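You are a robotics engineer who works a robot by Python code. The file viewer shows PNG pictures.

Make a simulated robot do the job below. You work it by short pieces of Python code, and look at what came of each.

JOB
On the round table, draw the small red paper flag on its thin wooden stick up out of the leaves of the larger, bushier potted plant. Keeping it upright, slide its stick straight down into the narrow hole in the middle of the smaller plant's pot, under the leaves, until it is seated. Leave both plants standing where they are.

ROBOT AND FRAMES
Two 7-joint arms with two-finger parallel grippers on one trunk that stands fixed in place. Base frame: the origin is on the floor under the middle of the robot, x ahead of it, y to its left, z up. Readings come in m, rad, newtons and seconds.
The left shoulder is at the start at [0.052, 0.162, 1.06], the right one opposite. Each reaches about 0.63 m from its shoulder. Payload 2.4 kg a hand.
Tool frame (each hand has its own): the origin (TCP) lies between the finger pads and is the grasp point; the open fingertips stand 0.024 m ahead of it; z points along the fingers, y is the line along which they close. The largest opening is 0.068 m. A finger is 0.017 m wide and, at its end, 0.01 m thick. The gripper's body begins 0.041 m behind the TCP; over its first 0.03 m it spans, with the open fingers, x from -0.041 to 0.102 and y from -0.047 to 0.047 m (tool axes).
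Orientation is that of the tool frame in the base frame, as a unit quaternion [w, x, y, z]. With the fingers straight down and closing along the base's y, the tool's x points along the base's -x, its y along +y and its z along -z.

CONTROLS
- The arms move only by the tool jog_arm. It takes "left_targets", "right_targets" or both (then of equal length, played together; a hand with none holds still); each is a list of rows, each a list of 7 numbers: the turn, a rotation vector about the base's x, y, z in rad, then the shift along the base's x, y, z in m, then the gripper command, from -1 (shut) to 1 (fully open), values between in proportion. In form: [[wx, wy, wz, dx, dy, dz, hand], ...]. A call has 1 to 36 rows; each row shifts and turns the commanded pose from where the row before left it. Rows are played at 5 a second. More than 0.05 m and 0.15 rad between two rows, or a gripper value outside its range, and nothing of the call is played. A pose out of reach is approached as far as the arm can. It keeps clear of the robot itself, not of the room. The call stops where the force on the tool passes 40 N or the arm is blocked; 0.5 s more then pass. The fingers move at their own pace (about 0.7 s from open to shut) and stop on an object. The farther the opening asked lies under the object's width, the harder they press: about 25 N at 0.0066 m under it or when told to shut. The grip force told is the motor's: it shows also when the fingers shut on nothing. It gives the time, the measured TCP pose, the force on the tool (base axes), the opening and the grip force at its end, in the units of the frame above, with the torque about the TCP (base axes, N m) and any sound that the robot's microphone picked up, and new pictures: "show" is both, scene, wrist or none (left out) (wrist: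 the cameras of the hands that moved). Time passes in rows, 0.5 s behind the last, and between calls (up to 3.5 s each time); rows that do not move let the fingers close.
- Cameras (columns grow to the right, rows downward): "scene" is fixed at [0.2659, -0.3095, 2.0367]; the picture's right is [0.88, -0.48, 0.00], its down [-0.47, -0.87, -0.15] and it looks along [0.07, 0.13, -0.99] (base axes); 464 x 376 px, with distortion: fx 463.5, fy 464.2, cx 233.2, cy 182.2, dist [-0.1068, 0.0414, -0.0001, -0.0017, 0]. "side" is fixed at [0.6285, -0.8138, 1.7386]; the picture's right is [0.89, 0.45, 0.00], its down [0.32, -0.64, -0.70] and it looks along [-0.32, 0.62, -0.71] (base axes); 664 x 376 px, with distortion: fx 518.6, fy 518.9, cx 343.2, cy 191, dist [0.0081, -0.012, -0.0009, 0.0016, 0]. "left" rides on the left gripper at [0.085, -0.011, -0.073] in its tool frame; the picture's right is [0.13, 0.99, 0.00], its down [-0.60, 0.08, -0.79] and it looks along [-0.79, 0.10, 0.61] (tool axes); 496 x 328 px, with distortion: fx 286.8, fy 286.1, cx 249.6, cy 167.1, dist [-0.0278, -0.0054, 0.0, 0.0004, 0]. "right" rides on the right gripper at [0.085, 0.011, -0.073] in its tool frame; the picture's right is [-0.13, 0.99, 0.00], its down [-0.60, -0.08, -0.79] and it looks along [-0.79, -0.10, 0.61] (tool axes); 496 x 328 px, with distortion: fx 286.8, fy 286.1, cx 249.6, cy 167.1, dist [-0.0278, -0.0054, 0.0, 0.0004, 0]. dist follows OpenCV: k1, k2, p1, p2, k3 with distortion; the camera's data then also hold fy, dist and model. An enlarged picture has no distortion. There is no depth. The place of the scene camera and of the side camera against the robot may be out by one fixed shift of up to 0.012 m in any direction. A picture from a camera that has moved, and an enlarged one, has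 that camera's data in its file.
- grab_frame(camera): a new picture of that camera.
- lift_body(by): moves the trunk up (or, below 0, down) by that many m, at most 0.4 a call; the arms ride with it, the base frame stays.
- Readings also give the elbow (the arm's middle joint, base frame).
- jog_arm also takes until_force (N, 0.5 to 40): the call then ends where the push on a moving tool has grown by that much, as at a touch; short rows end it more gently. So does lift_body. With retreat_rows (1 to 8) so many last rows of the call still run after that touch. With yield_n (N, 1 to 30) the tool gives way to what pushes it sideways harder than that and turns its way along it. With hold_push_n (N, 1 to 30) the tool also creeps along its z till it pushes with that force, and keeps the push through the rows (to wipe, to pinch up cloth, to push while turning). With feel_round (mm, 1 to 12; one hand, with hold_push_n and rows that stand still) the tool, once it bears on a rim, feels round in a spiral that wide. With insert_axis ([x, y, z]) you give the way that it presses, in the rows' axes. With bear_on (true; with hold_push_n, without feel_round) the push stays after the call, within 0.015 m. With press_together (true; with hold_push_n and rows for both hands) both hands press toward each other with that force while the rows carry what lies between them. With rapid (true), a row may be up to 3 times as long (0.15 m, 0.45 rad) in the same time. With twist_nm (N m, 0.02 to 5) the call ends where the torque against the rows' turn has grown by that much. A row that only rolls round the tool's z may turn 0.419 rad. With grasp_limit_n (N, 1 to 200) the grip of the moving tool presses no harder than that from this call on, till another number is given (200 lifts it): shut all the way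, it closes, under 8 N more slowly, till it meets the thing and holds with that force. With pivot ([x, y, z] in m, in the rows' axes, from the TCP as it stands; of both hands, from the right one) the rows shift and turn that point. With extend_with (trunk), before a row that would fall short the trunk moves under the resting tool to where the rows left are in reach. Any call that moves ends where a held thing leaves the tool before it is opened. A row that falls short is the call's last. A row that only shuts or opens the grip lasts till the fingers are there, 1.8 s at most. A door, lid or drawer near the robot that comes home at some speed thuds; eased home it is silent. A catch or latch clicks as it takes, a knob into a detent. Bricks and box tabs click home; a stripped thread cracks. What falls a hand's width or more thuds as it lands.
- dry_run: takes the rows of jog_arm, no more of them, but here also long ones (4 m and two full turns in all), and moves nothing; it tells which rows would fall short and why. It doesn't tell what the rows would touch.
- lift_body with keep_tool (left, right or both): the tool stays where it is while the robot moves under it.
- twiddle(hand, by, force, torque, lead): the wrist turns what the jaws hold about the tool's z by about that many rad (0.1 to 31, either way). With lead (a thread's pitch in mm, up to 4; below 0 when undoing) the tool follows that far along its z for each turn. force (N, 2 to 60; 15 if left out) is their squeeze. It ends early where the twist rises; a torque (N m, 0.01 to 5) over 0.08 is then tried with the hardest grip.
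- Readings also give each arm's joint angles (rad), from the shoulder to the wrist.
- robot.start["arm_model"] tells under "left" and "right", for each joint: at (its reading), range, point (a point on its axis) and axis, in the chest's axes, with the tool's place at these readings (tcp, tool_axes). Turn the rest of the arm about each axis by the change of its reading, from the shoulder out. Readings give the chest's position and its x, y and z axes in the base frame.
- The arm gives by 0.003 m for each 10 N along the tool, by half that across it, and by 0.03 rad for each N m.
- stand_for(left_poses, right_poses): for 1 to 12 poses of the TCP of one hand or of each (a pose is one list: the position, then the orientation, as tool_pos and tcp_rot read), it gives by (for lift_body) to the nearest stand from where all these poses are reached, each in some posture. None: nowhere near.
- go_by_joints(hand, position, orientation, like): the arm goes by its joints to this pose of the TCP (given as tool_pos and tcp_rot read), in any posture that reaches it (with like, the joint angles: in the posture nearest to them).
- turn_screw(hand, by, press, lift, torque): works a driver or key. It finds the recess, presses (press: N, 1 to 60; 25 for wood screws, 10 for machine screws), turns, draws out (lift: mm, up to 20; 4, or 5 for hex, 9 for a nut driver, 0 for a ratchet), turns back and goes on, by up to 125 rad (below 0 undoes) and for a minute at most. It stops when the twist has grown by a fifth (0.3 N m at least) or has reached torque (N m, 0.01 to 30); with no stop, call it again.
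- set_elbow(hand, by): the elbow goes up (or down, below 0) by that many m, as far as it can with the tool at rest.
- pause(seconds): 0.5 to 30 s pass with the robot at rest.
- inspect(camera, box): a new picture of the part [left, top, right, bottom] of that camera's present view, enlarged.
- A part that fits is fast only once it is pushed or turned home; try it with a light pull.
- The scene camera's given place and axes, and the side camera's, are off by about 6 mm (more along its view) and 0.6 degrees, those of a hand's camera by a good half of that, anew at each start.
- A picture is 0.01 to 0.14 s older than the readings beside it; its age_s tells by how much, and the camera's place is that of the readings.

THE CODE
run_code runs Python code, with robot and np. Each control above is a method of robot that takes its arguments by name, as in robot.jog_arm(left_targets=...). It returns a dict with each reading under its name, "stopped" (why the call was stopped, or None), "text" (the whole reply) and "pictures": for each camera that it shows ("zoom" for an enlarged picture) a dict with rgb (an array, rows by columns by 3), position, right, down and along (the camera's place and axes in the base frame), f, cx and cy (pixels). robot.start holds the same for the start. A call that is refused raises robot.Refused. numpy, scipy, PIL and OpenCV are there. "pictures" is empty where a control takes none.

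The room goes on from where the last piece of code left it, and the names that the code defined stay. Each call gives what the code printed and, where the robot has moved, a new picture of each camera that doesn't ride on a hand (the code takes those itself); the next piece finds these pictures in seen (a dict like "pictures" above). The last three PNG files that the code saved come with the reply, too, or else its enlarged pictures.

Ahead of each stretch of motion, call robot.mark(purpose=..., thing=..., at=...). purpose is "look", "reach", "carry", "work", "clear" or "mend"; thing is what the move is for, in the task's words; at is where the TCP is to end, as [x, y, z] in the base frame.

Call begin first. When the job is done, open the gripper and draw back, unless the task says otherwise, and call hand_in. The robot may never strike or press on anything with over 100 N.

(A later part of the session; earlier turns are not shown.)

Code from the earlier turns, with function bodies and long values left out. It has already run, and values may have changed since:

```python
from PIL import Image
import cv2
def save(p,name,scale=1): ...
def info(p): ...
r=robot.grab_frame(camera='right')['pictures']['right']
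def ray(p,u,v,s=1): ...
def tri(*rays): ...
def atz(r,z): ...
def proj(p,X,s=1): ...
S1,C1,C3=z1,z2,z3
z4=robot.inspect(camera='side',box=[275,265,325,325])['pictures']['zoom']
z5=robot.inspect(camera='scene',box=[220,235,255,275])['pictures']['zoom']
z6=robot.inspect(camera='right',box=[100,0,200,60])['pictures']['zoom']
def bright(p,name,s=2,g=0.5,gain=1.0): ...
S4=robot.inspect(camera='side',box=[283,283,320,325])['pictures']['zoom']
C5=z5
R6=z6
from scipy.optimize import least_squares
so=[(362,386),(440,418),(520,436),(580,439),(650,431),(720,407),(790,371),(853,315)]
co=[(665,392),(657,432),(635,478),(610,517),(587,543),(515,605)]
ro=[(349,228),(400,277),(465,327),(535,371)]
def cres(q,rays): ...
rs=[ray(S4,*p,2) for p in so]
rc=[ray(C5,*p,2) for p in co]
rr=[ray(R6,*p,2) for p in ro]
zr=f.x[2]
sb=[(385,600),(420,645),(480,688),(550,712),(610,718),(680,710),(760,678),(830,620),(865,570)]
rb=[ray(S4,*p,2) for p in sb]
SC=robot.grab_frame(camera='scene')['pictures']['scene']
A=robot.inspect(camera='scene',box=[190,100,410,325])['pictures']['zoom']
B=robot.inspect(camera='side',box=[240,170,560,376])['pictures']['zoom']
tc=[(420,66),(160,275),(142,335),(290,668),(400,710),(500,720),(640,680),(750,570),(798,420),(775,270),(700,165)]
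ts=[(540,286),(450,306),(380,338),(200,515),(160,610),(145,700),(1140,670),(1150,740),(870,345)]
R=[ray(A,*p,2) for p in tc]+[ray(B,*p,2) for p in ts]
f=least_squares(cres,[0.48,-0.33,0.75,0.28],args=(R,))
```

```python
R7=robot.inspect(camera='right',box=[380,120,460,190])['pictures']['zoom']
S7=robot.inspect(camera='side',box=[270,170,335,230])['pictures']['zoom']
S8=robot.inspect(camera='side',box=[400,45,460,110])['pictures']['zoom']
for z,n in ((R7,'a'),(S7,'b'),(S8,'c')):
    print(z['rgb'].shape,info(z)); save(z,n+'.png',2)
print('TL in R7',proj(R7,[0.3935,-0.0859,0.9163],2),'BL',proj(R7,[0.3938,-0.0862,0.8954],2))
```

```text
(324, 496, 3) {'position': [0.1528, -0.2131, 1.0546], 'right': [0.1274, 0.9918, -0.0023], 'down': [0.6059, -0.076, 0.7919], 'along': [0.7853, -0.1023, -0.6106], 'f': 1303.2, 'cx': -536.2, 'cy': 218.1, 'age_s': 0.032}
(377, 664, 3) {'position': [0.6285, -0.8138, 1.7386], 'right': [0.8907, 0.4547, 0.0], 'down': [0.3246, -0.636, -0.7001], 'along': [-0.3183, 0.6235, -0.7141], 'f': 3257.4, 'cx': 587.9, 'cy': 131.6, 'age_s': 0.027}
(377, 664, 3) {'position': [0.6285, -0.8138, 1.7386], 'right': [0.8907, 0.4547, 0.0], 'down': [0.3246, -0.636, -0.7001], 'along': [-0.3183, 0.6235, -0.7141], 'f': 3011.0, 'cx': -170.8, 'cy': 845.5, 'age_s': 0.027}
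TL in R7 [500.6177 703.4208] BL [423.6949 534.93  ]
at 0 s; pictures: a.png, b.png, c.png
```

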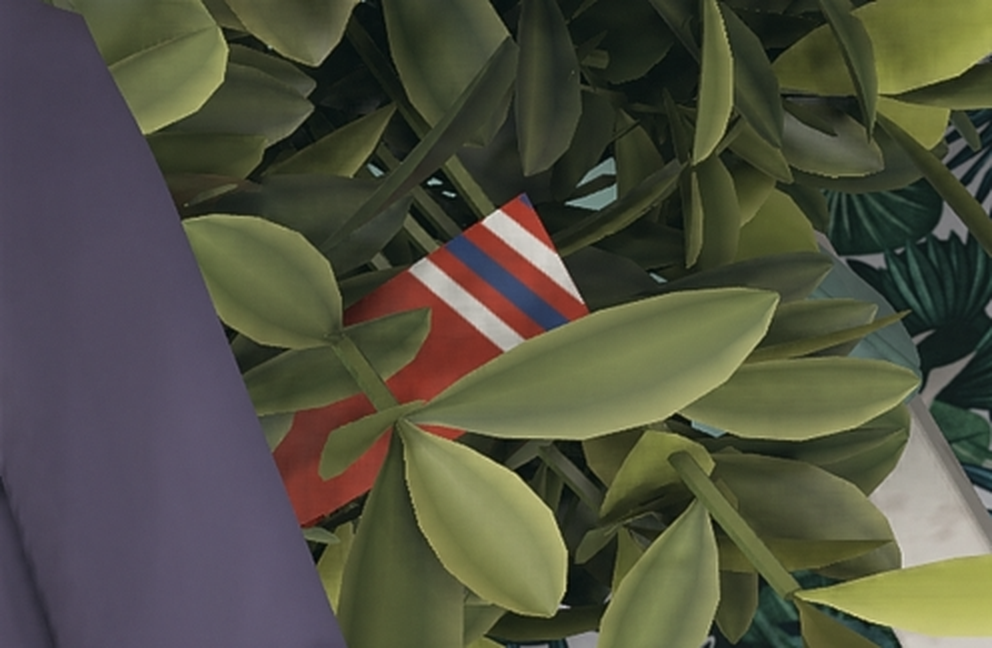

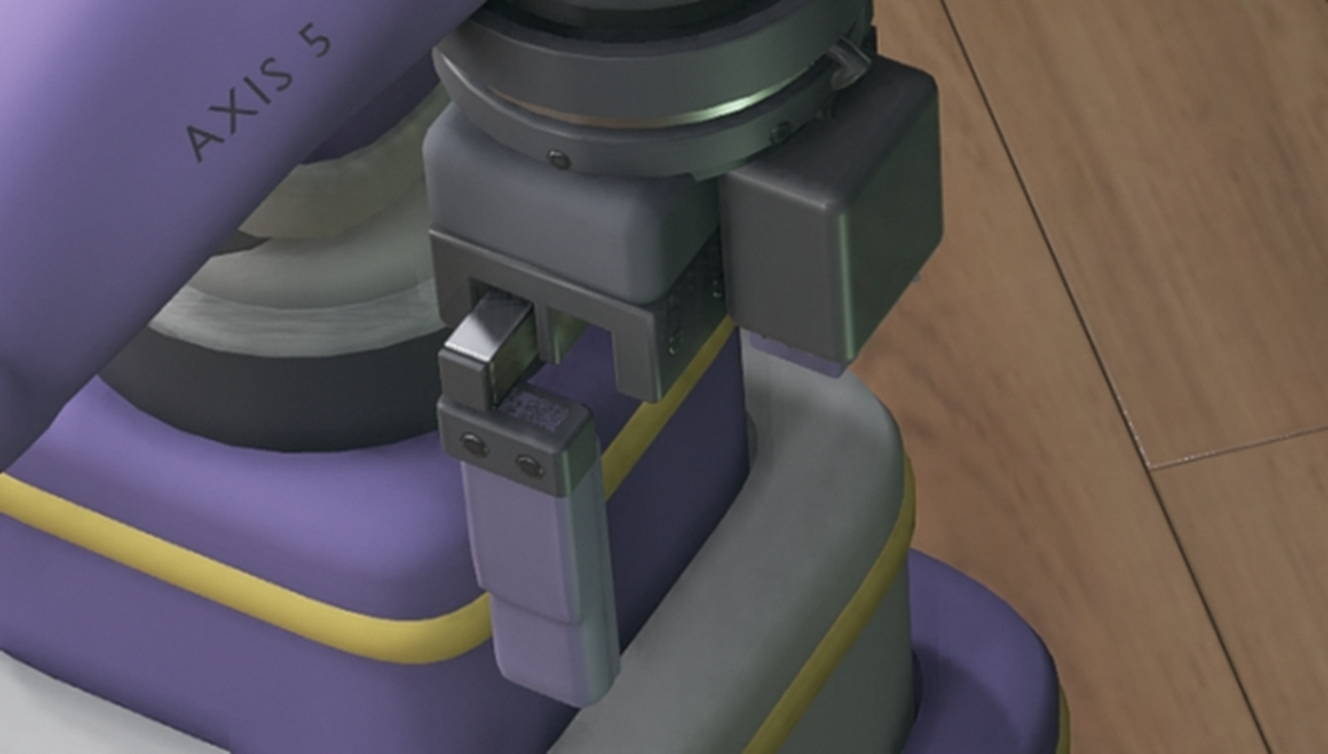

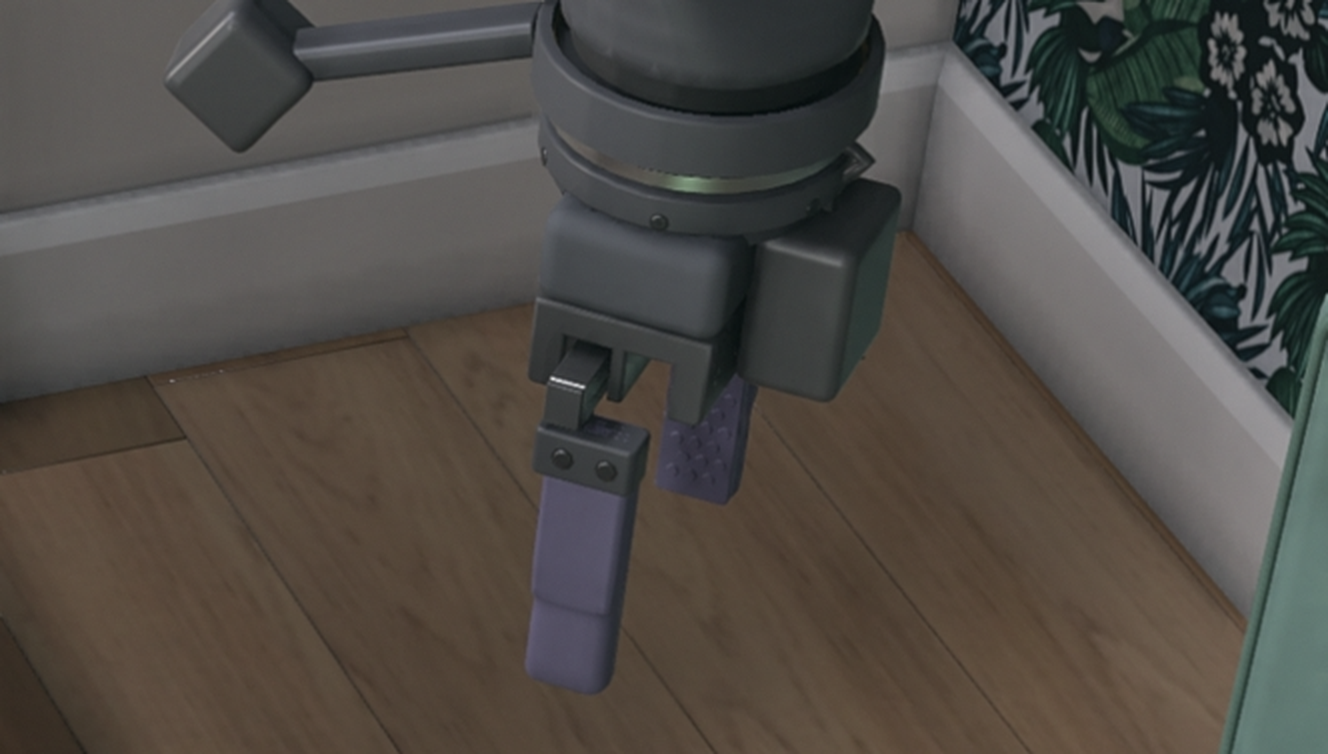

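```python
from scipy.spatial.transform import Rotation as Rot
def Rq(q): return Rot.from_quat([q[1],q[2],q[3],q[0]]).as_matrix()
st=robot.start
def tp(hand,v,s=None):
    s=s or st
    return np.array(s[hand+'_tool_pos'])+Rq(s[hand+'_tcp_rot'])@np.array(v)
print(st['right_tool_pos'],st['right_tcp_rot'])
for hand,P in (('right',S7),('left',S8)):
    for v in ([0.0085,-0.044,0.024],[-0.0085,-0.044,0.024],[-0.0085,-0.034,0.024],[0.0085,0.034,0.024],[-0.0085,0.034,0.024],[-0.0085,0.044,0.024],[0.085,-0.011 if hand=='left' else 0.011,-0.073]):
        print(hand,v,proj(P,tp(hand,v),2))
C7=robot.inspect(camera='scene',box=[95,0,175,65])['pictures']['zoom']
C8=robot.inspect(camera='scene',box=[150,195,240,260])['pictures']['zoom']
save(C7,'a.png',2);save(C8,'b.png',2)
for hand,P in (('right',C8),('left',C7)):
    for v in ([0.0085,-0.044,0.024],[-0.0085,-0.044,0.024],[-0.0085,-0.034,0.024],[0.0085,0.034,0.024],[-0.0085,0.034,0.024],[-0.0085,0.044,0.024],[0.085,-0.011 if hand=='left' else 0.011,-0.073]):
        print('scene',hand,v,proj(P,tp(hand,v),2))
print(tri(ray(R7,525,194,2),ray(S1,498,295,2)),tri(ray(R7,525,194,2),ray(C1,111,297,2)))
```

```text
[0.2397, -0.2227, 0.9804] [-0.001, -0.001, 1.0, -0.001]
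right [0.0085, -0.044, 0.024] [508.942  712.4881]
right [-0.0085, -0.044, 0.024] [602.1823 750.084 ]
right [-0.0085, -0.034, 0.024] [634.413  706.8203]
right [0.0085, 0.034, 0.024] [753.3696 391.7786]
right [-0.0085, 0.034, 0.024] [843.5821 426.0501]
right [-0.0085, 0.044, 0.024] [872.9469 386.6333]
right [0.085, 0.011, -0.073] [ 225.805  -102.4793]
left [0.0085, -0.044, 0.024] [506.1947 734.0223]
left [-0.0085, -0.044, 0.024] [580.2641 755.85  ]
left [-0.0085, -0.034, 0.024] [596.9011 731.0064]
left [0.0085, 0.034, 0.024] [634.0275 547.9365]
left [-0.0085, 0.034, 0.024] [705.9128 568.222 ]
left [-0.0085, 0.044, 0.024] [721.3628 545.1509]
left [0.085, -0.011, -0.073] [272.7517 177.2896]
scene right [0.0085, -0.044, 0.024] [632.4477 535.8012]
scene right [-0.0085, -0.044, 0.024] [698.7913 499.2814]
scene right [-0.0085, -0.034, 0.024] [677.709  460.1837]
scene right [0.0085, 0.034, 0.024] [469.8181 232.6774]
scene right [-0.0085, 0.034, 0.024] [535.7166 196.8558]
scene right [-0.0085, 0.044, 0.024] [515.0343 158.5001]
scene right [0.085, 0.011, -0.073] [155.9953 469.0795]
scene left [0.0085, -0.044, 0.024] [630.198  663.9158]
scene left [-0.0085, -0.044, 0.024] [698.7128 629.0746]
scene left [-0.0085, -0.034, 0.024] [678.1195 591.5985]
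scene left [0.0085, 0.034, 0.024] [471.2991 373.2932]
scene left [-0.0085, 0.034, 0.024] [539.3613 339.084 ]
scene left [-0.0085, 0.044, 0.024] [519.1415 302.2877]
scene left [0.085, -0.011, -0.073] [131.5185 496.6842]
(array([ 0.3844, -0.0627,  0.8609]), [0.004574065206215113, 0.004574065206214967]) (array([ 0.3953, -0.0693,  0.8508]), [0.008726142970155634, 0.008726142970155644])
at 0 s; pictures: a.png, b.png
```

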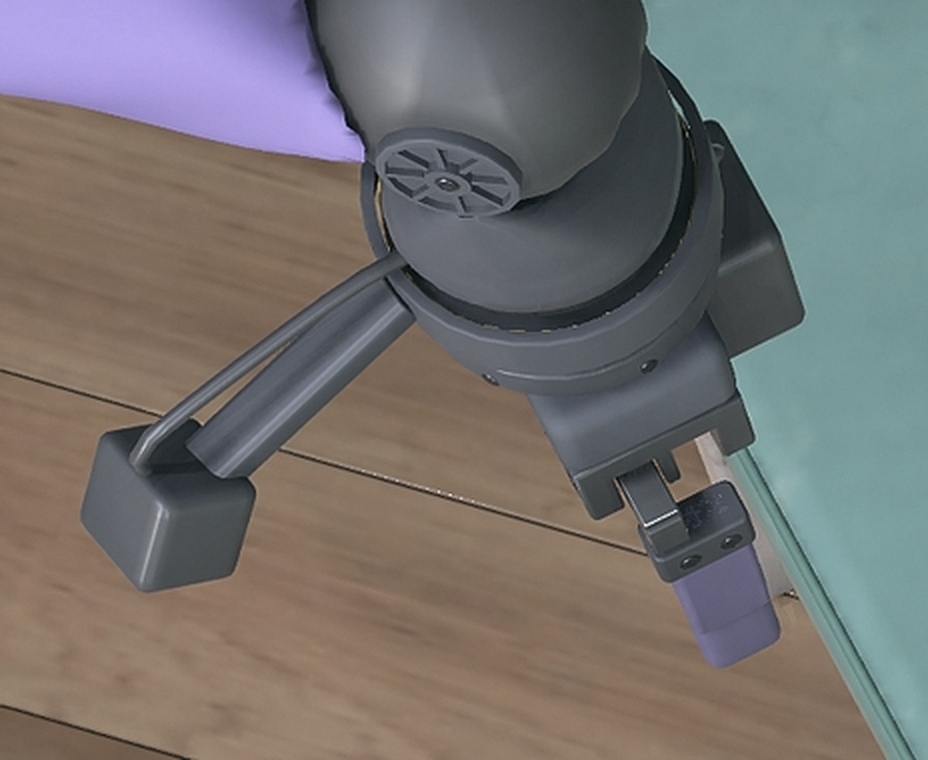

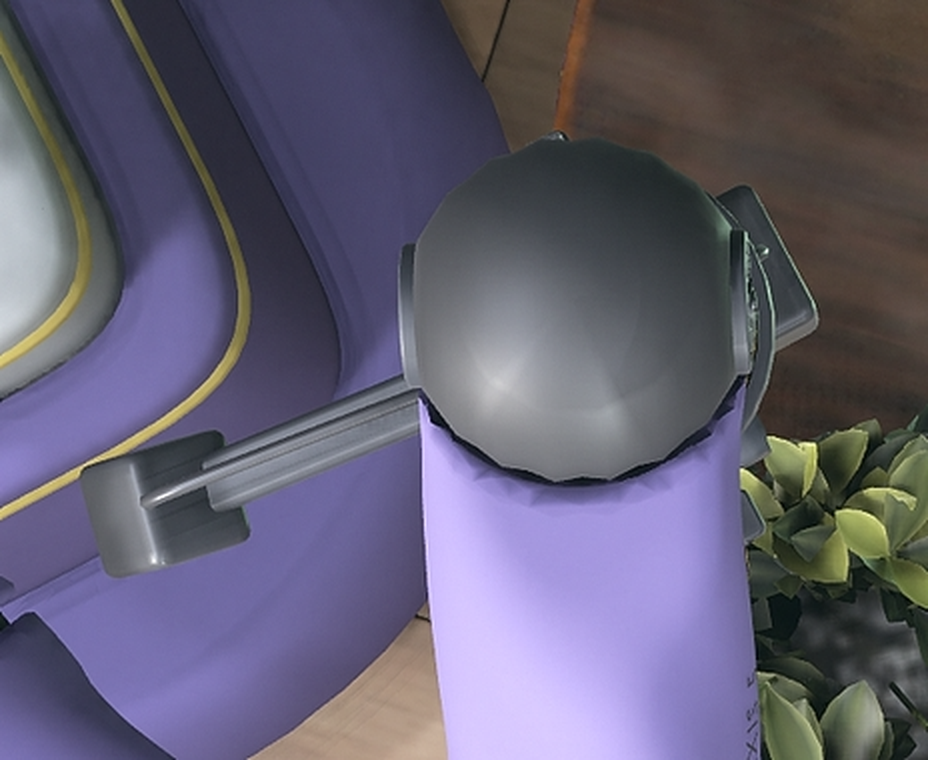

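```python
R8=robot.inspect(camera='right',box=[195,80,315,180])['pictures']['zoom']
R9=robot.inspect(camera='right',box=[120,70,380,240])['pictures']['zoom']
S9=robot.inspect(camera='side',box=[365,305,430,370])['pictures']['zoom']
for z,n in ((R8,'a'),(R9,'b'),(S9,'c')):
    print(z['rgb'].shape,info(z)); save(z,n+'.png',2)
for v in ([0.0085,-0.044,0.024],[0.0085,-0.034,0.024],[-0.0085,-0.034,0.024],[0.0085,0.034,0.024],[0.0085,0.044,0.024],[-0.0085,0.034,0.024]):
    print(v,proj(R9,tp('right',v),2))
```

```text
(324, 496, 3) {'position': [0.1528, -0.2131, 1.0546], 'right': [0.1274, 0.9918, -0.0023], 'down': [0.6059, -0.076, 0.7919], 'along': [0.7853, -0.1023, -0.6106], 'f': 924.6, 'cx': 230.4, 'cy': 282.6, 'age_s': 0.032}
(324, 496, 3) {'position': [0.1528, -0.2131, 1.0546], 'right': [0.1274, 0.9918, -0.0023], 'down': [0.6059, -0.076, 0.7919], 'along': [0.7853, -0.1023, -0.6106], 'f': 540.6, 'cx': 247.3, 'cy': 185.3, 'age_s': 0.032}
(377, 664, 3) {'position': [0.6285, -0.8138, 1.7386], 'right': [0.8907, 0.4547, 0.0], 'down': [0.3246, -0.636, -0.7001], 'along': [-0.3183, 0.6235, -0.7141], 'f': 3003.2, 'cx': 18.1, 'cy': -659.6, 'age_s': 0.027}
[0.0085, -0.044, 0.024] [128.9331 149.0802]
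[0.0085, -0.034, 0.024] [211.0606 140.5073]
[-0.0085, -0.034, 0.024] [255.381  242.3337]
[0.0085, 0.034, 0.024] [807.11    78.2884]
[0.0085, 0.044, 0.024] [900.7145  68.5175]
[-0.0085, 0.034, 0.024] [793.5654 191.7697]
at 0 s; pictures: a.png, b.png, c.png
```

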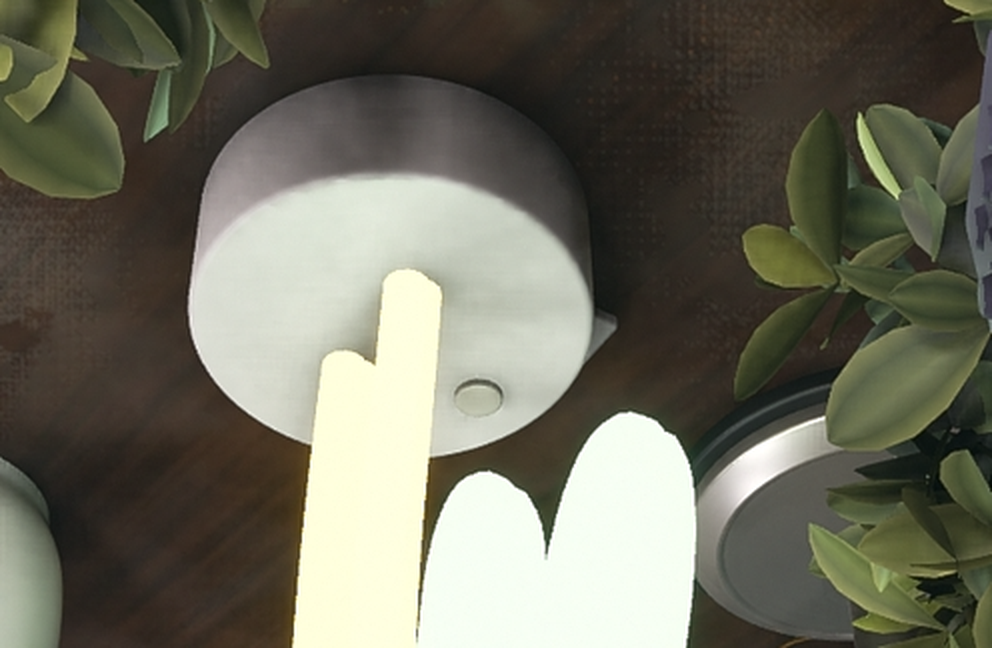

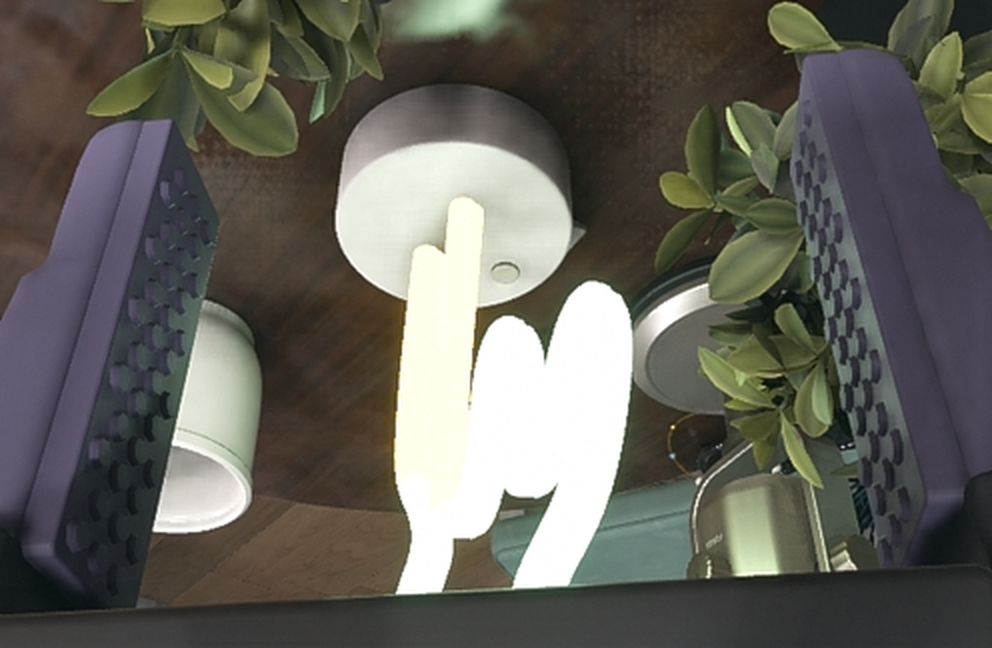

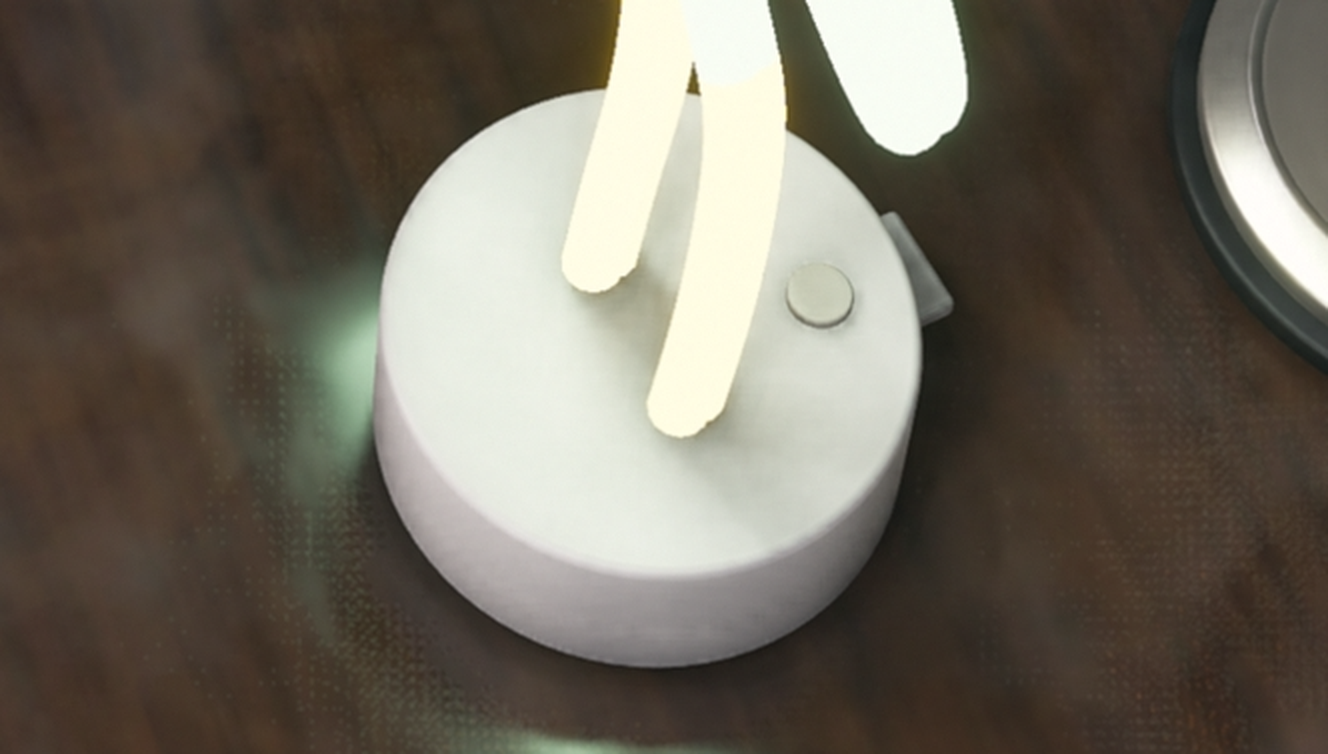

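```python
# obs: (camname, picture, u, v) in 2x pixels
def corr(p,cam,c):
    q={k:v for k,v in p.items() if k!='rgb'}
    M=np.array([p['right'],p['down'],p['along']],float).T
    dp,dr=c[cam]
    q['position']=np.array(p['position'])+M@dp+(c['shift'] if cam in('scene','side') else 0)
    M2=M@Rot.from_rotvec(dr).as_matrix()
    q['right'],q['down'],q['along']=M2.T
    return q
PTS={
 'top':[('side',S1,642,368),('scene',C1,418,305)],
 'TL':[('side',S1,508,195),('scene',C1,108,258)],
 'TR':[('side',S1,718,470),('scene',C1,585,333)],
 'BR':[('side',S1,706,570),('scene',C1,583,373)],
 'BL':[('side',S1,498,295),('scene',C1,111,297),('right',R7,525,194)],
 'cl1':[('side',S1,497,365),('scene',C1,352,460),('right',R7,405,418)],
 'cl2':[('side',S1,382,232),('scene',C1,150,465),('right',R7,797,597)],
 'berry':[('side',S4,480,350),('scene',C5,554,546)],
 'stem':[('side',S4,548,264),('scene',C5,444,422),('right',R6,535,20)],
 'btn':[('side',S9,819,293),('right',R8,479,399)],
}
# known points: (cam,pic,u,v,hand,state,toolvec,sigma_m); y of toolvec is widened by gap param
KN=[('side',S7,498,676,'right',st,[0.0085,-0.044,0.024],0.0015),('side',S7,588,708,'right',st,[-0.0085,-0.044,0.024],0.0015),('side',S7,840,378,'right',st,[-0.0085,0.034,0.024],0.001),
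 ('side',S8,525,672,'left',st,[0.0085,-0.044,0.024],0.002),('side',S8,603,696,'left',st,[-0.0085,-0.044,0.024],0.002),('side',S8,656,487,'left',st,[0.0085,0.034,0.024],0.0015),('side',S8,727,505,'left',st,[-0.0085,0.034,0.024],0.0015),
 ('scene',C7,716,672,'left',st,[0.0085,-0.044,0.024],0.002),('scene',C7,781,638,'left',st,[-0.0085,-0.044,0.024],0.002),
 ('right',R9,174,120,'right',st,[0.0085,-0.034,0.024],0.001),('right',R9,219,217,'right',st,[-0.0085,-0.034,0.024],0.001),('right',R9,804,54,'right',st,[0.0085,0.034,0.024],0.001),('right',R9,789,170,'right',st,[-0.0085,0.034,0.024],0.001)]
CIR={'rim':([0.26,-0.30,0.79,0.041],[('side',S4,*p) for p in so]+[('scene',C5,*p) for p in co]+[('right',R6,*p) for p in ro],0.0004),
 'table':([0.49,-0.31,0.72,0.28],[('scene',A,*p) for p in tc]+[('side',B,*p) for p in ts]+[('right',r,*p) for p in [(62,70),(75,150),(130,260),(220,337),(822,110),(805,20),(410,402)]],0.002),
 'lamptop':([0.45,-0.27,0.76,0.045],[('side',S9,*p) for p in [(383,280),(420,190),(500,122),(590,91),(830,160),(900,260),(921,350)]]+[('right',R8,*p) for p in [(189,310),(215,378),(290,435),(470,451),(550,410),(592,320)]],0.0006)}
CAMS=['scene','side','right']
def unpack(x):
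    c={'shift':x[0:3],'gap':x[3]}
    for i,n in enumerate(CAMS): c[n]=(x[4+6*i:7+6*i],x[7+6*i:10+6*i])
    k=22;P={};Cc={}
    for n in PTS: P[n]=x[k:k+3];k+=3
    for n in CIR: Cc[n]=x[k:k+4];k+=4
    return c,P,Cc
def perp(q,u,v,X):
    o,d=ray(q,u,v,2); e1=np.cross(q['down'],d);e1/=np.linalg.norm(e1);e2=np.cross(d,e1)
    return np.array([(X-o)@e1,(X-o)@e2])
def resid(x,verbose=False):
    c,P,Cc=unpack(x); R=[c['shift']/0.006,[c['gap']/0.002]]
    for n in CAMS:
        sp,sr=((np.array([0.004,0.004,0.008]),0.007) if n!='right' else (np.array([0.002,0.002,0.004]),0.005))
        R+= [c[n][0]/sp,c[n][1]/sr]
    for n,ob in PTS.items():
        for cam,p,u,v in ob:
            e=perp(corr(p,cam,c),u,v,P[n]);R.append(e/0.0005)
            if verbose: print(n,cam,np.round(e*1000,1))
    for cam,p,u,v,h,s,tv,sg in KN:
        tv=np.array(tv,float); 
        if abs(abs(tv[1])-0.044)>1e-6: tv[1]+=np.sign(tv[1])*c['gap']
        e=perp(corr(p,cam,c),u,v,tp(h,tv,s));R.append(e/sg)
        if verbose: print('known',cam,h,np.round(e*1000,1))
    for n,(q0,ob,sg) in CIR.items():
        e=np.array(cres(Cc[n],[ray(corr(p,cam,c),u,v,2) for cam,p,u,v in ob]));R.append(e/sg)
        if verbose: print(n,np.round(e*1000,1))
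    return np.concatenate(R)
def solve(verbose=True):
    x0=np.concatenate([np.zeros(22)]+[tri(*[ray(p,u,v,2) for _,p,u,v in ob])[0] for ob in PTS.values()]+[q[0] for q in CIR.values()])
    f=least_squares(resid,x0,loss='soft_l1',f_scale=2.0,x_scale=0.01)
    if verbose: resid(f.x,True)
    c,P,Cc=unpack(f.x)
    sd=unpack(np.sqrt(np.diag(np.linalg.inv(f.jac.T@f.jac))))
    print(c); 
    for n in P: print(n,P[n],sd[1][n])
    for n in Cc: print(n,Cc[n],sd[2][n])
    return c,P,Cc
cal,P,Cc=solve()
```

```text
top side [ 0.3 -0.1]
top scene [-0.2  0.3]
TL side [ 0.2 -0. ]
TL scene [-0.1  0.1]
TR side [ 0.2 -0. ]
TR scene [-0.1  0.2]
BR side [ 0.1 -0. ]
BR scene [-0.1  0.1]
BL side [ 0.1 -0. ]
BL scene [1.1 0.8]
BL right [ 2.1 -0.3]
cl1 side [-0.2  0.3]
cl1 scene [-5.  -2.3]
cl1 right [-11.2   0.5]
cl2 side [ -0.6 -11.6]
cl2 scene [ 0.6 -1. ]
cl2 right [-23.8  -0.6]
berry side [ 0.1 -0. ]
berry scene [-0.   0.1]
stem side [ 0.2 -0.1]
stem scene [ 0.2 -0.2]
stem right [-0.3 -0.3]
btn side [-0.4  0.3]
btn right [0.4 0.3]
known side right [-0.5  0.2]
known side right [0.3 1.2]
known side right [-0.4  1. ]
known side left [-0.2  0.5]
known side left [-0.7  0.1]
known side left [-0.4 -0.4]
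known side left [0.1 0.2]
known scene left [-0.6 -0.2]
known scene left [ 0.4 -0.4]
known right right [-0.  -0.3]
known right right [0.7 1.1]
known right right [ 0.6 -0.4]
known right right [0.7 0.2]
rim [ 0.2 -0.2 -0.1  0.1  0.2 -0.1  0.  -0.3  0.1  0.3 -0.1 -0.2 -0.4  0.2
 -0.1 -0.1 -0.   0.3]
table [ 0.1 -1.8  0.4  1.4 -2.8 -1.1  1.5 -0.2  0.3  2.7 -1.   0.7  2.   0.7
  0.1  0.8  0.7  1.3 -0.9 -0.1 -1.5 -2.6  2.2  1.4 -0.8 -1.  -3.5]
lamptop [ 0.1  0.1 -0.2  0.1  0.5 -0.1  0.3  0.5 -0.3 -0.6  0.4 -0.  -1.1]
{'shift': array([-0.0024,  0.0089, -0.0073]), 'gap': np.float64(6.740495782066243e-05), 'scene': (array([-0.0003, -0.0037,  0.0042]), array([-0.0021, -0.009 , -0.0115])), 'side': (array([-0.0023,  0.0008,  0.0117]), array([-0.0073,  0.0002, -0.0009])), 'right': (array([ 0.0015, -0.0004,  0.0074]), array([-0.011 ,  0.0035,  0.0017]))}
top [ 0.415  -0.0882  0.8831] [0.0009 0.0011 0.0017]
TL [ 0.3845 -0.0647  0.8811] [0.0008 0.0011 0.0017]
TR [ 0.4314 -0.1008  0.8829] [0.0009 0.0011 0.0017]
BR [ 0.432  -0.1015  0.8619] [0.0009 0.0011 0.0017]
BL [ 0.3853 -0.0664  0.8614] [0.0008 0.001  0.0014]
cl1 [ 0.3958 -0.0967  0.8818] [0.0009 0.0012 0.0013]
cl2 [ 0.3746 -0.0957  0.9162] [0.0009 0.0011 0.0014]
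berry [ 0.2629 -0.3333  0.7936] [0.0011 0.0011 0.0019]
stem [ 0.2576 -0.3113  0.7772] [0.001  0.001  0.0017]
btn [ 0.4991 -0.2503  0.74  ] [0.0015 0.0012 0.0021]
rim [ 0.2538 -0.2962  0.7822  0.0419] [0.0012 0.0014 0.0015 0.0012]
table [ 0.4835 -0.2937  0.6956  0.2858] [0.0018 0.0015 0.0032 0.0015]
lamptop [ 0.4741 -0.2682  0.7372  0.0485] [0.0014 0.0012 0.0022 0.0004]
at 0 s; pictures: none, as the robot has not moved
```

```python
PTS['cl1']=PTS['cl1'][:2];PTS['cl2']=PTS['cl2'][:2]
cal,P,Cc=solve()
for n in ('cl1','cl2','TL','top'): print(n,proj(corr(R7,'right',cal),P[n],2))
```

```text
top side [ 0.1 -0. ]
top scene [-0.1  0.1]
TL side [ 0. -0.]
TL scene [-0.  0.]
TR side [ 0. -0.]
TR scene [-0.  0.]
BR side [-0.1  0. ]
BR scene [ 0.  -0.1]
BL side [ 0.1 -0.2]
BL scene [0.1 0.1]
BL right [-0.  -0.1]
cl1 side [-0.  0.]
cl1 scene [ 0. -0.]
cl2 side [-0.1  0. ]
cl2 scene [ 0.1 -0.1]
berry side [-0.1  0. ]
berry scene [ 0.  -0.1]
stem side [-0.1  0. ]
stem scene [ 0.1 -0.2]
stem right [-0. -0.]
btn side [-0.1  0.1]
btn right [0.1 0.1]
known side right [ 0.1 -0.5]
known side right [0.8 0.5]
known side right [0.3 0.1]
known side left [-0.3  0.9]
known side left [-0.9  0.5]
known side left [-0.3 -0.2]
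known side left [0.2 0.4]
known scene left [-1.5  0.5]
known scene left [-0.7  0.3]
known right right [-0.  -0.3]
known right right [0.5 0.8]
known right right [ 0.1 -0.2]
known right right [0.1 0.2]
rim [ 0.2 -0.3 -0.1  0.1  0.2 -0.   0.1 -0.2  0.   0.3 -0.1 -0.2 -0.4  0.3
  0.1 -0.  -0.1  0.1]
table [-0.2 -2.2  0.   1.2 -3.  -1.3  1.3 -0.5 -0.   2.4 -1.2 -0.   1.3  0.1
 -0.5  0.3  0.3  1.3 -0.8 -0.7 -0.3 -1.5  3.2  2.1  1.   1.  -4.2]
lamptop [ 0.2  0.2 -0.3 -0.1  0.2 -0.4  0.1  0.4 -0.3 -0.6  0.6  0.3 -0.4]
{'shift': array([-0.0014,  0.0056, -0.0058]), 'gap': np.float64(0.0007530196882871254), 'scene': (array([-0.001 , -0.0003,  0.0024]), array([ 0.0018, -0.0097, -0.0085])), 'side': (array([0.0007, 0.0003, 0.0102]), array([-0.0068, -0.0021, -0.0006])), 'right': (array([0.0021, 0.0005, 0.004 ]), array([-0.0094,  0.0023, -0.0019]))}
top [ 0.4157 -0.0898  0.884 ] [0.0008 0.0011 0.0016]
TL [ 0.3852 -0.0661  0.8821] [0.0008 0.0011 0.0016]
TR [ 0.4322 -0.1024  0.8839] [0.0009 0.0011 0.0016]
BR [ 0.4327 -0.1031  0.8627] [0.0009 0.0011 0.0017]
BL [ 0.3855 -0.0665  0.8609] [0.0008 0.0009 0.0013]
cl1 [ 0.3987 -0.1041  0.8904] [0.0008 0.0011 0.0016]
cl2 [ 0.3761 -0.0942  0.8972] [0.0008 0.0011 0.0016]
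berry [ 0.2626 -0.3347  0.7927] [0.001  0.0011 0.0018]
stem [ 0.2571 -0.3126  0.7758] [0.001  0.0009 0.0016]
btn [ 0.5    -0.2507  0.7387] [0.0014 0.0012 0.002 ]
rim [ 0.2534 -0.2973  0.7811  0.0421] [0.0011 0.0013 0.0014 0.0012]
table [ 0.4838 -0.295   0.6956  0.2868] [0.0018 0.0015 0.0031 0.0014]
lamptop [ 0.4749 -0.2689  0.7362  0.0487] [0.0014 0.0011 0.0021 0.0004]
cl1 [210.8986 509.72  ]
cl2 [397.221  426.5295]
TL [604.7536 342.4218]
top [286.4098 541.4603]
at 0 s; pictures: none, as the robot has not moved
```

```python
def T(*obs): return tri(*[ray(corr(p,cam,cal),u,v,2) for cam,p,u,v in obs])
top=P['top']; a=(P['TR']-P['TL']);a[2]=0;a/=np.linalg.norm(a); n=np.cross([0,0,1],a); print(a,n,np.degrees(np.arctan2(a[1],a[0])))
for nm,s_,c_ in (('small leaf',(577,355),(475,430)),('bright',(620,437),(571,455)),('tall',(637,45),(160,105)),('tall2',(637,45),(555,140)),('far cl',(790,215),(555,140)),('cl right',(850,437),(812,362)),('leaf',(762,143),(335,38)),('stick low',(607,680),(415,400))):
    X,e=T(('side',S1,*s_),('scene',C1,*c_)); d=X-top; print(nm,X,np.round(e,4),'a %.3f n %.3f'%(d@a,d@n))
# stick line in side view
q=corr(S1,'side',cal)
for z in (0.884,0.86,0.84,0.82): print(z,proj(q,[top[0],top[1],z],2),proj(corr(C1,'scene',cal),[top[0],top[1],z],2))
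rb=[ray(corr(S4,'side',cal),*p,2) for p in sb]
for z in (0.695,0.70,0.705):
    c0=atz(ray(corr(S4,'side',cal),620,500,2),z)
    f=least_squares(lambda q:cres(np.array([q[0],q[1],z,q[2]]),rb),[c0[0],c0[1],0.03]); print(z,f.x)
C9=robot.inspect(camera='scene',box=[224,243,246,265])['pictures']['zoom']
im=np.array(bright(C9,'a.png',2,0.6,1.6))
u,v=proj(corr(C9,'scene',cal),[*Cc['rim'][:2],0.776],2); cv2.circle(im,(int(u),int(v)),30,(255,0,0),1); Image.fromarray(im).save('a.png')
im=np.array(bright(z4,'b.png',2,0.6,1.6))
u,v=proj(corr(z4,'side',cal),[*Cc['rim'][:2],0.776],2); cv2.circle(im,(int(u),int(v)),20,(255,0,0),1); Image.fromarray(im).save('b.png')
def quat(R): 
    x,y,z,w=Rot.from_matrix(R).as_quat(); return [w,x,y,z]
def Rdown(yaw): return Rot.from_euler('z',yaw).as_matrix()@np.diag([-1,1,-1.0])
yaw=np.arctan2(a[1],a[0])
for yw in (yaw,yaw+np.pi):
    Q=quat(Rdown(yw))
    poses=[[0.416,-0.09,0.88]+Q,[0.416,-0.09,1.09]+Q,[0.253,-0.297,1.09]+Q,[0.253,-0.297,0.86]+Q]
    print(robot.stand_for(right_poses=poses)['text'])
```

```text
[ 0.7916 -0.6111  0.    ] [ 0.6111  0.7916 -0.    ] -37.66548280229999
small leaf [ 0.4118 -0.1104  0.9059] [0.0003 0.0003] a 0.010 n -0.019
bright [ 0.4214 -0.1176  0.901 ] [0.0005 0.0005] a 0.022 n -0.019
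tall [ 0.3976 -0.0579  0.9117] [0.0014 0.0014] a -0.034 n 0.014
tall2 [ 0.4204 -0.1     0.9656] [0.0087 0.0087] a 0.010 n -0.005
far cl [ 0.4337 -0.0875  0.9236] [0.0008 0.0008] a 0.013 n 0.013
cl right [ 0.4518 -0.1232  0.9222] [0.0035 0.0035] a 0.049 n -0.004
leaf [ 0.4198 -0.0597  0.9042] [0.0001 0.0001] a -0.015 n 0.026
stick low [ 0.4176 -0.0882  0.813 ] [0.0014 0.0014] a 0.001 n 0.002
0.884 [642.9601 368.4958] [417.9151 306.0949]
0.86 [628.0918 477.4862] [412.5075 348.5413]
0.84 [616.0444 565.7983] [408.1626 382.6458]
0.82 [604.2964 651.9163] [403.957  415.6571]
0.695 [ 0.2508 -0.2938  0.0334]
0.7 [ 0.2526 -0.2962  0.0333]
0.705 [ 0.2544 -0.2987  0.0331]
by: 0.0
by: 0.0
at 0 s; pictures: scene, side, a.png, b.png
```

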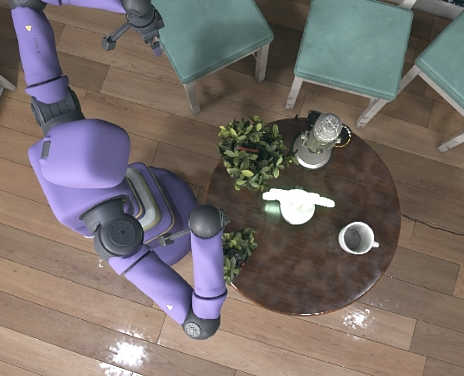

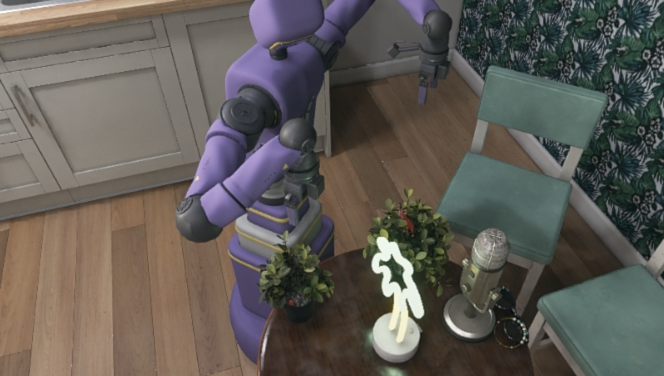

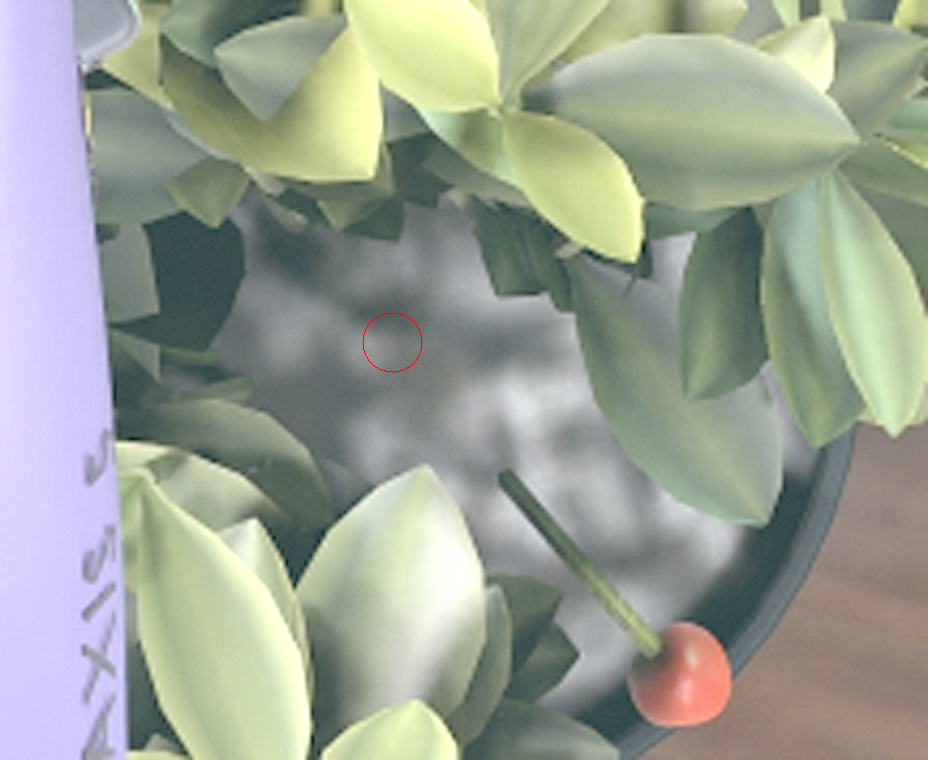

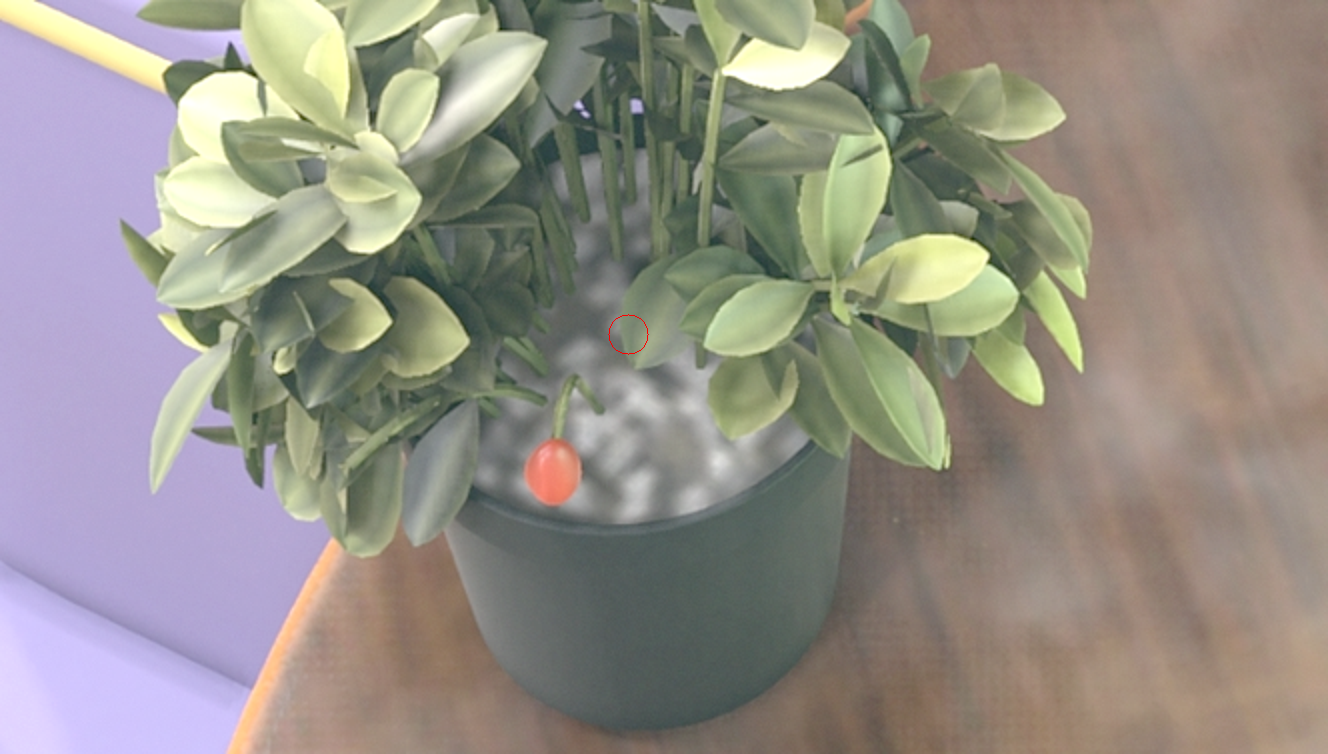

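```python
def g(w): return float(np.clip(2*w/0.068-1,-1,1))
p0=np.array(st['right_tool_pos'])
for yw in (yaw,yaw+np.pi):
  for zl in (1.04,1.09):
    W=[[0.4157,-0.0898,0.99],[0.4157,-0.0898,0.885],[0.4157,-0.0898,zl],[0.33,-0.19,zl],[0.2534,-0.2973,zl-0.03],[0.2534,-0.2973,0.86]]
    rows=[];pp=p0
    for i,w in enumerate(W):
        rows.append([0,0,yw if i==0 else 0,*(np.array(w)-pp),0]);pp=np.array(w)
    print(yw,zl,robot.dry_run(right_targets=rows)['text'])
```

```text
-0.6573866892534352 1.04 every row is in reach
-0.6573866892534352 1.09 right hand would fall short: row 5 (row 5: joint 1, 6 at its end (1 is at the shoulder); short by 0.01 m and 0.0 rad; another posture of the arm reaches the last pose; with extend_with the robot looks for a place from which the rows are in reach)
2.4842059643363577 1.04 every row is in reach
2.4842059643363577 1.09 right hand would fall short: row 5 (row 5: joint 1, 6 at its end (1 is at the shoulder); short by 0.009 m and 0.0 rad; another posture of the arm reaches the last pose; with extend_with the robot looks for a place from which the rows are in reach)
at 0 s; pictures: scene, side
```

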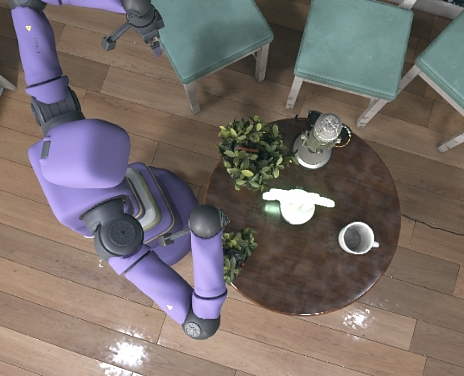

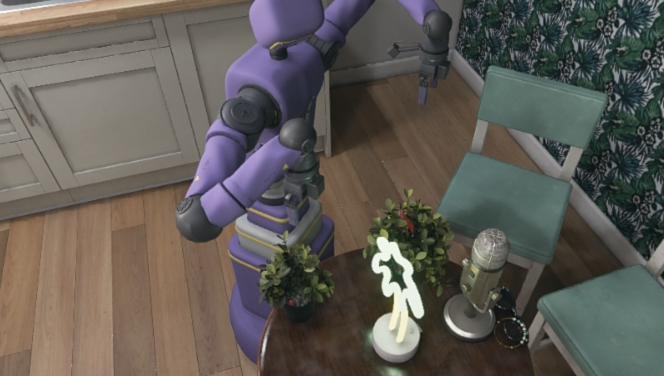

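```python
def pose(s,h='right'): return np.array(s[h+'_tool_pos']),Rq(s[h+'_tcp_rot'])
def brief(s):
    print({k:s[k] for k in s if k.startswith('right') or k in('stopped','time_s','chest position','sound')})
def path(p_from,pts,R_from,R_to,n,g0,g1,ease=True):
    from scipy.interpolate import CubicSpline
    W=np.array([p_from]+list(pts),float)
    d=np.r_[0,np.cumsum(np.linalg.norm(np.diff(W,axis=0),axis=1))];d/=d[-1]
    cs=CubicSpline(d,W,bc_type='natural')
    t=np.linspace(0,1,n+1); s=(0.5-0.5*np.cos(np.pi*t))*0.7+0.3*t if ease else t
    X=cs(s); rv=Rot.from_matrix(R_to@R_from.T).as_rotvec()
    return [[*(rv*(s[i+1]-s[i])),*(X[i+1]-X[i]),float(g0+(g1-g0)*s[i+1])] for i in range(n)]
robot.mark(purpose='reach',thing='small red paper flag',at=[0.4157,-0.0898,0.885])
s=robot.lift_body(by=0.08); brief(s)
p,R=pose(s)
rows=path(p,[[0.34,-0.145,1.035],[0.4157,-0.0898,0.98]],R,Rdown(yaw),10,1,g(0.018))
print(robot.dry_run(right_targets=rows)['text'])
s=robot.jog_arm(right_targets=rows,show='wrist'); brief(s); s1=s
H1=s['pictures']['right']; save(H1,'a.png',2)
print(proj(corr(H1,'right',cal),top,2))
```

```text
{'stopped': None, 'time_s': 1.6, 'right_tool_pos': [0.2389, -0.2237, 1.06], 'right_tcp_rot': [-0.002, 0.0, 1.0, -0.002], 'right_force': [0.6, 1.1, 0.3], 'right_moment': [0.01, 0.03, 0.01], 'right_grip_width': 0.0678, 'right_grip_force': 0.0, 'right_joint angles': [1.246, 1.292, -0.658, 2.375, 1.883, -2.005, 1.101], 'right_elbow': [0.1247, -0.3851, 1.1275], 'chest position': [0.0245, -0.0004, 1.1417]}
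every row is in reach
{'stopped': None, 'time_s': 5.1, 'right_tool_pos': [0.4136, -0.0895, 0.9813], 'right_tcp_rot': [0.0, 0.323, 0.947, 0.0], 'right_force': [-0.3, 0.4, 0.6], 'right_moment': [-0.02, -0.02, 0.0], 'right_grip_width': 0.018, 'right_grip_force': 0.1, 'right_joint angles': [1.576, 0.51, -1.415, 1.482, 1.489, -1.677, 1.62], 'right_elbow': [0.2612, -0.2539, 1.1277], "right joints allow a turn about the tool's z of": [1.396, -4.538], 'chest position': [0.0271, 0.0007, 1.1421]}
[497.7022  48.7919]
at 5 s; pictures: scene, side, a.png
```

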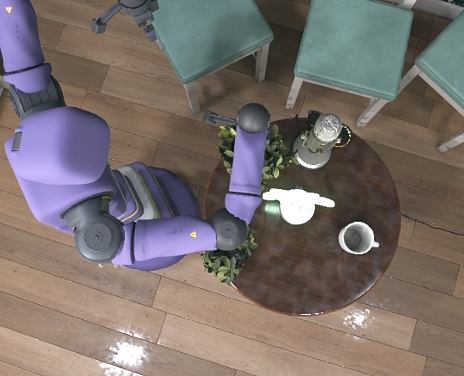

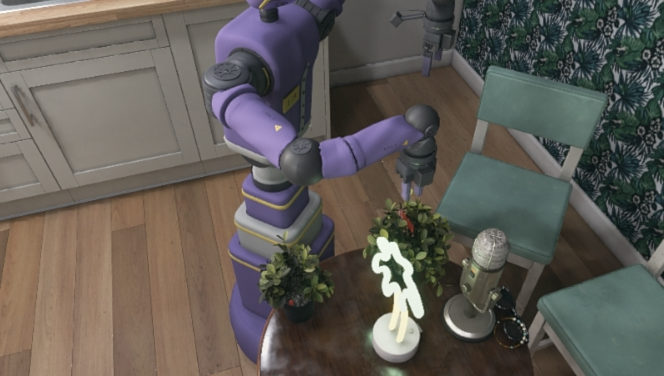

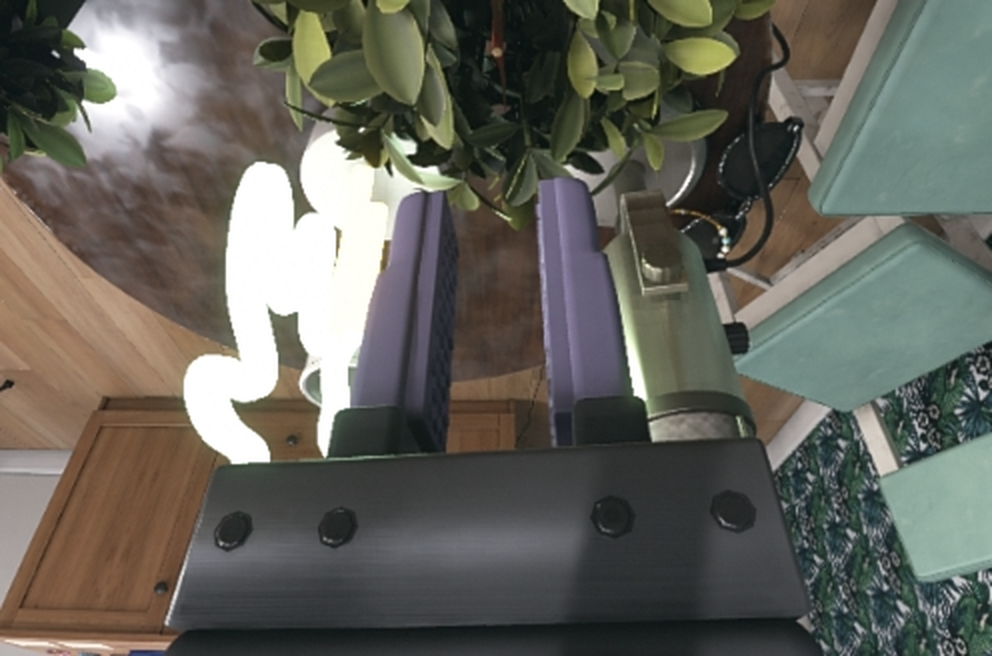

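```python
R10=robot.inspect(camera='right',box=[195,0,305,125])['pictures']['zoom']
S10=robot.inspect(camera='side',box=[385,172,440,238])['pictures']['zoom']
C10=robot.inspect(camera='scene',box=[198,228,262,288])['pictures']['zoom']
for z,n_ in ((R10,'a'),(S10,'b'),(C10,'c')):
    print(z['rgb'].shape,info(z)); bright(z,n_+'.png',2,0.75,1.2)
q=corr(R10,'right',cal)
for k in ('top','TR','BR','TL'): print(k,proj(q,P[k],2))
for v in ([0.0085,-0.0098,0.024],[-0.0085,-0.0098,0.024],[0.0085,0.0098,0.024],[-0.0085,0.0098,0.024],[-0.0085,-0.019,0.024],[-0.0085,0.019,0.024],[0.0085,-0.019,0.024]):
    print(v,proj(q,tp('right',v,s1),2),proj(corr(S10,'side',cal),tp('right',v,s1),2))
```

```text
(324, 496, 3) {'position': [0.3532, -0.0293, 1.0551], 'right': [0.7081, 0.7061, -0.001], 'down': [0.4309, -0.4311, 0.7928], 'along': [0.5594, -0.5618, -0.6095], 'f': 731.0, 'cx': 246.9, 'cy': 431.8, 'age_s': 0.042}
(377, 664, 3) {'position': [0.6285, -0.8138, 1.7386], 'right': [0.8907, 0.4547, 0.0], 'down': [0.3246, -0.636, -0.7001], 'along': [-0.3183, 0.6235, -0.7141], 'f': 2961.6, 'cx': -63.3, 'cy': 108.2, 'age_s': 0.038}
(380, 464, 3) {'position': [0.2659, -0.3095, 2.0367], 'right': [0.8779, -0.4789, 0.0], 'down': [-0.4736, -0.8681, -0.1488], 'along': [0.0713, 0.1306, -0.9889], 'f': 2910.7, 'cx': 251.7, 'cy': -287.4, 'age_s': 0.051}
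top [489.0206 128.1483]
TR [510.8406 291.3791]
BR [509.2629 209.3143]
TL [ 437.4964 -286.6331]
[0.0085, -0.0098, 0.024] [335.3219 470.1131] [575.1252 253.6461]
[-0.0085, -0.0098, 0.024] [375.6945 624.3638] [623.0147 316.2939]
[0.0085, 0.0098, 0.024] [579.3521 444.6398] [669.7291 220.1166]
[-0.0085, 0.0098, 0.024] [594.809  603.9374] [718.3144 282.0823]
[-0.0085, -0.019, 0.024] [275.1258 633.7391] [577.9197 332.4825]
[-0.0085, 0.019, 0.024] [700.0085 594.1305] [762.6882 266.1525]
[0.0085, -0.019, 0.024] [223.6071 481.7745] [530.363  269.5107]
at 5 s; pictures: a.png, b.png, c.png
```

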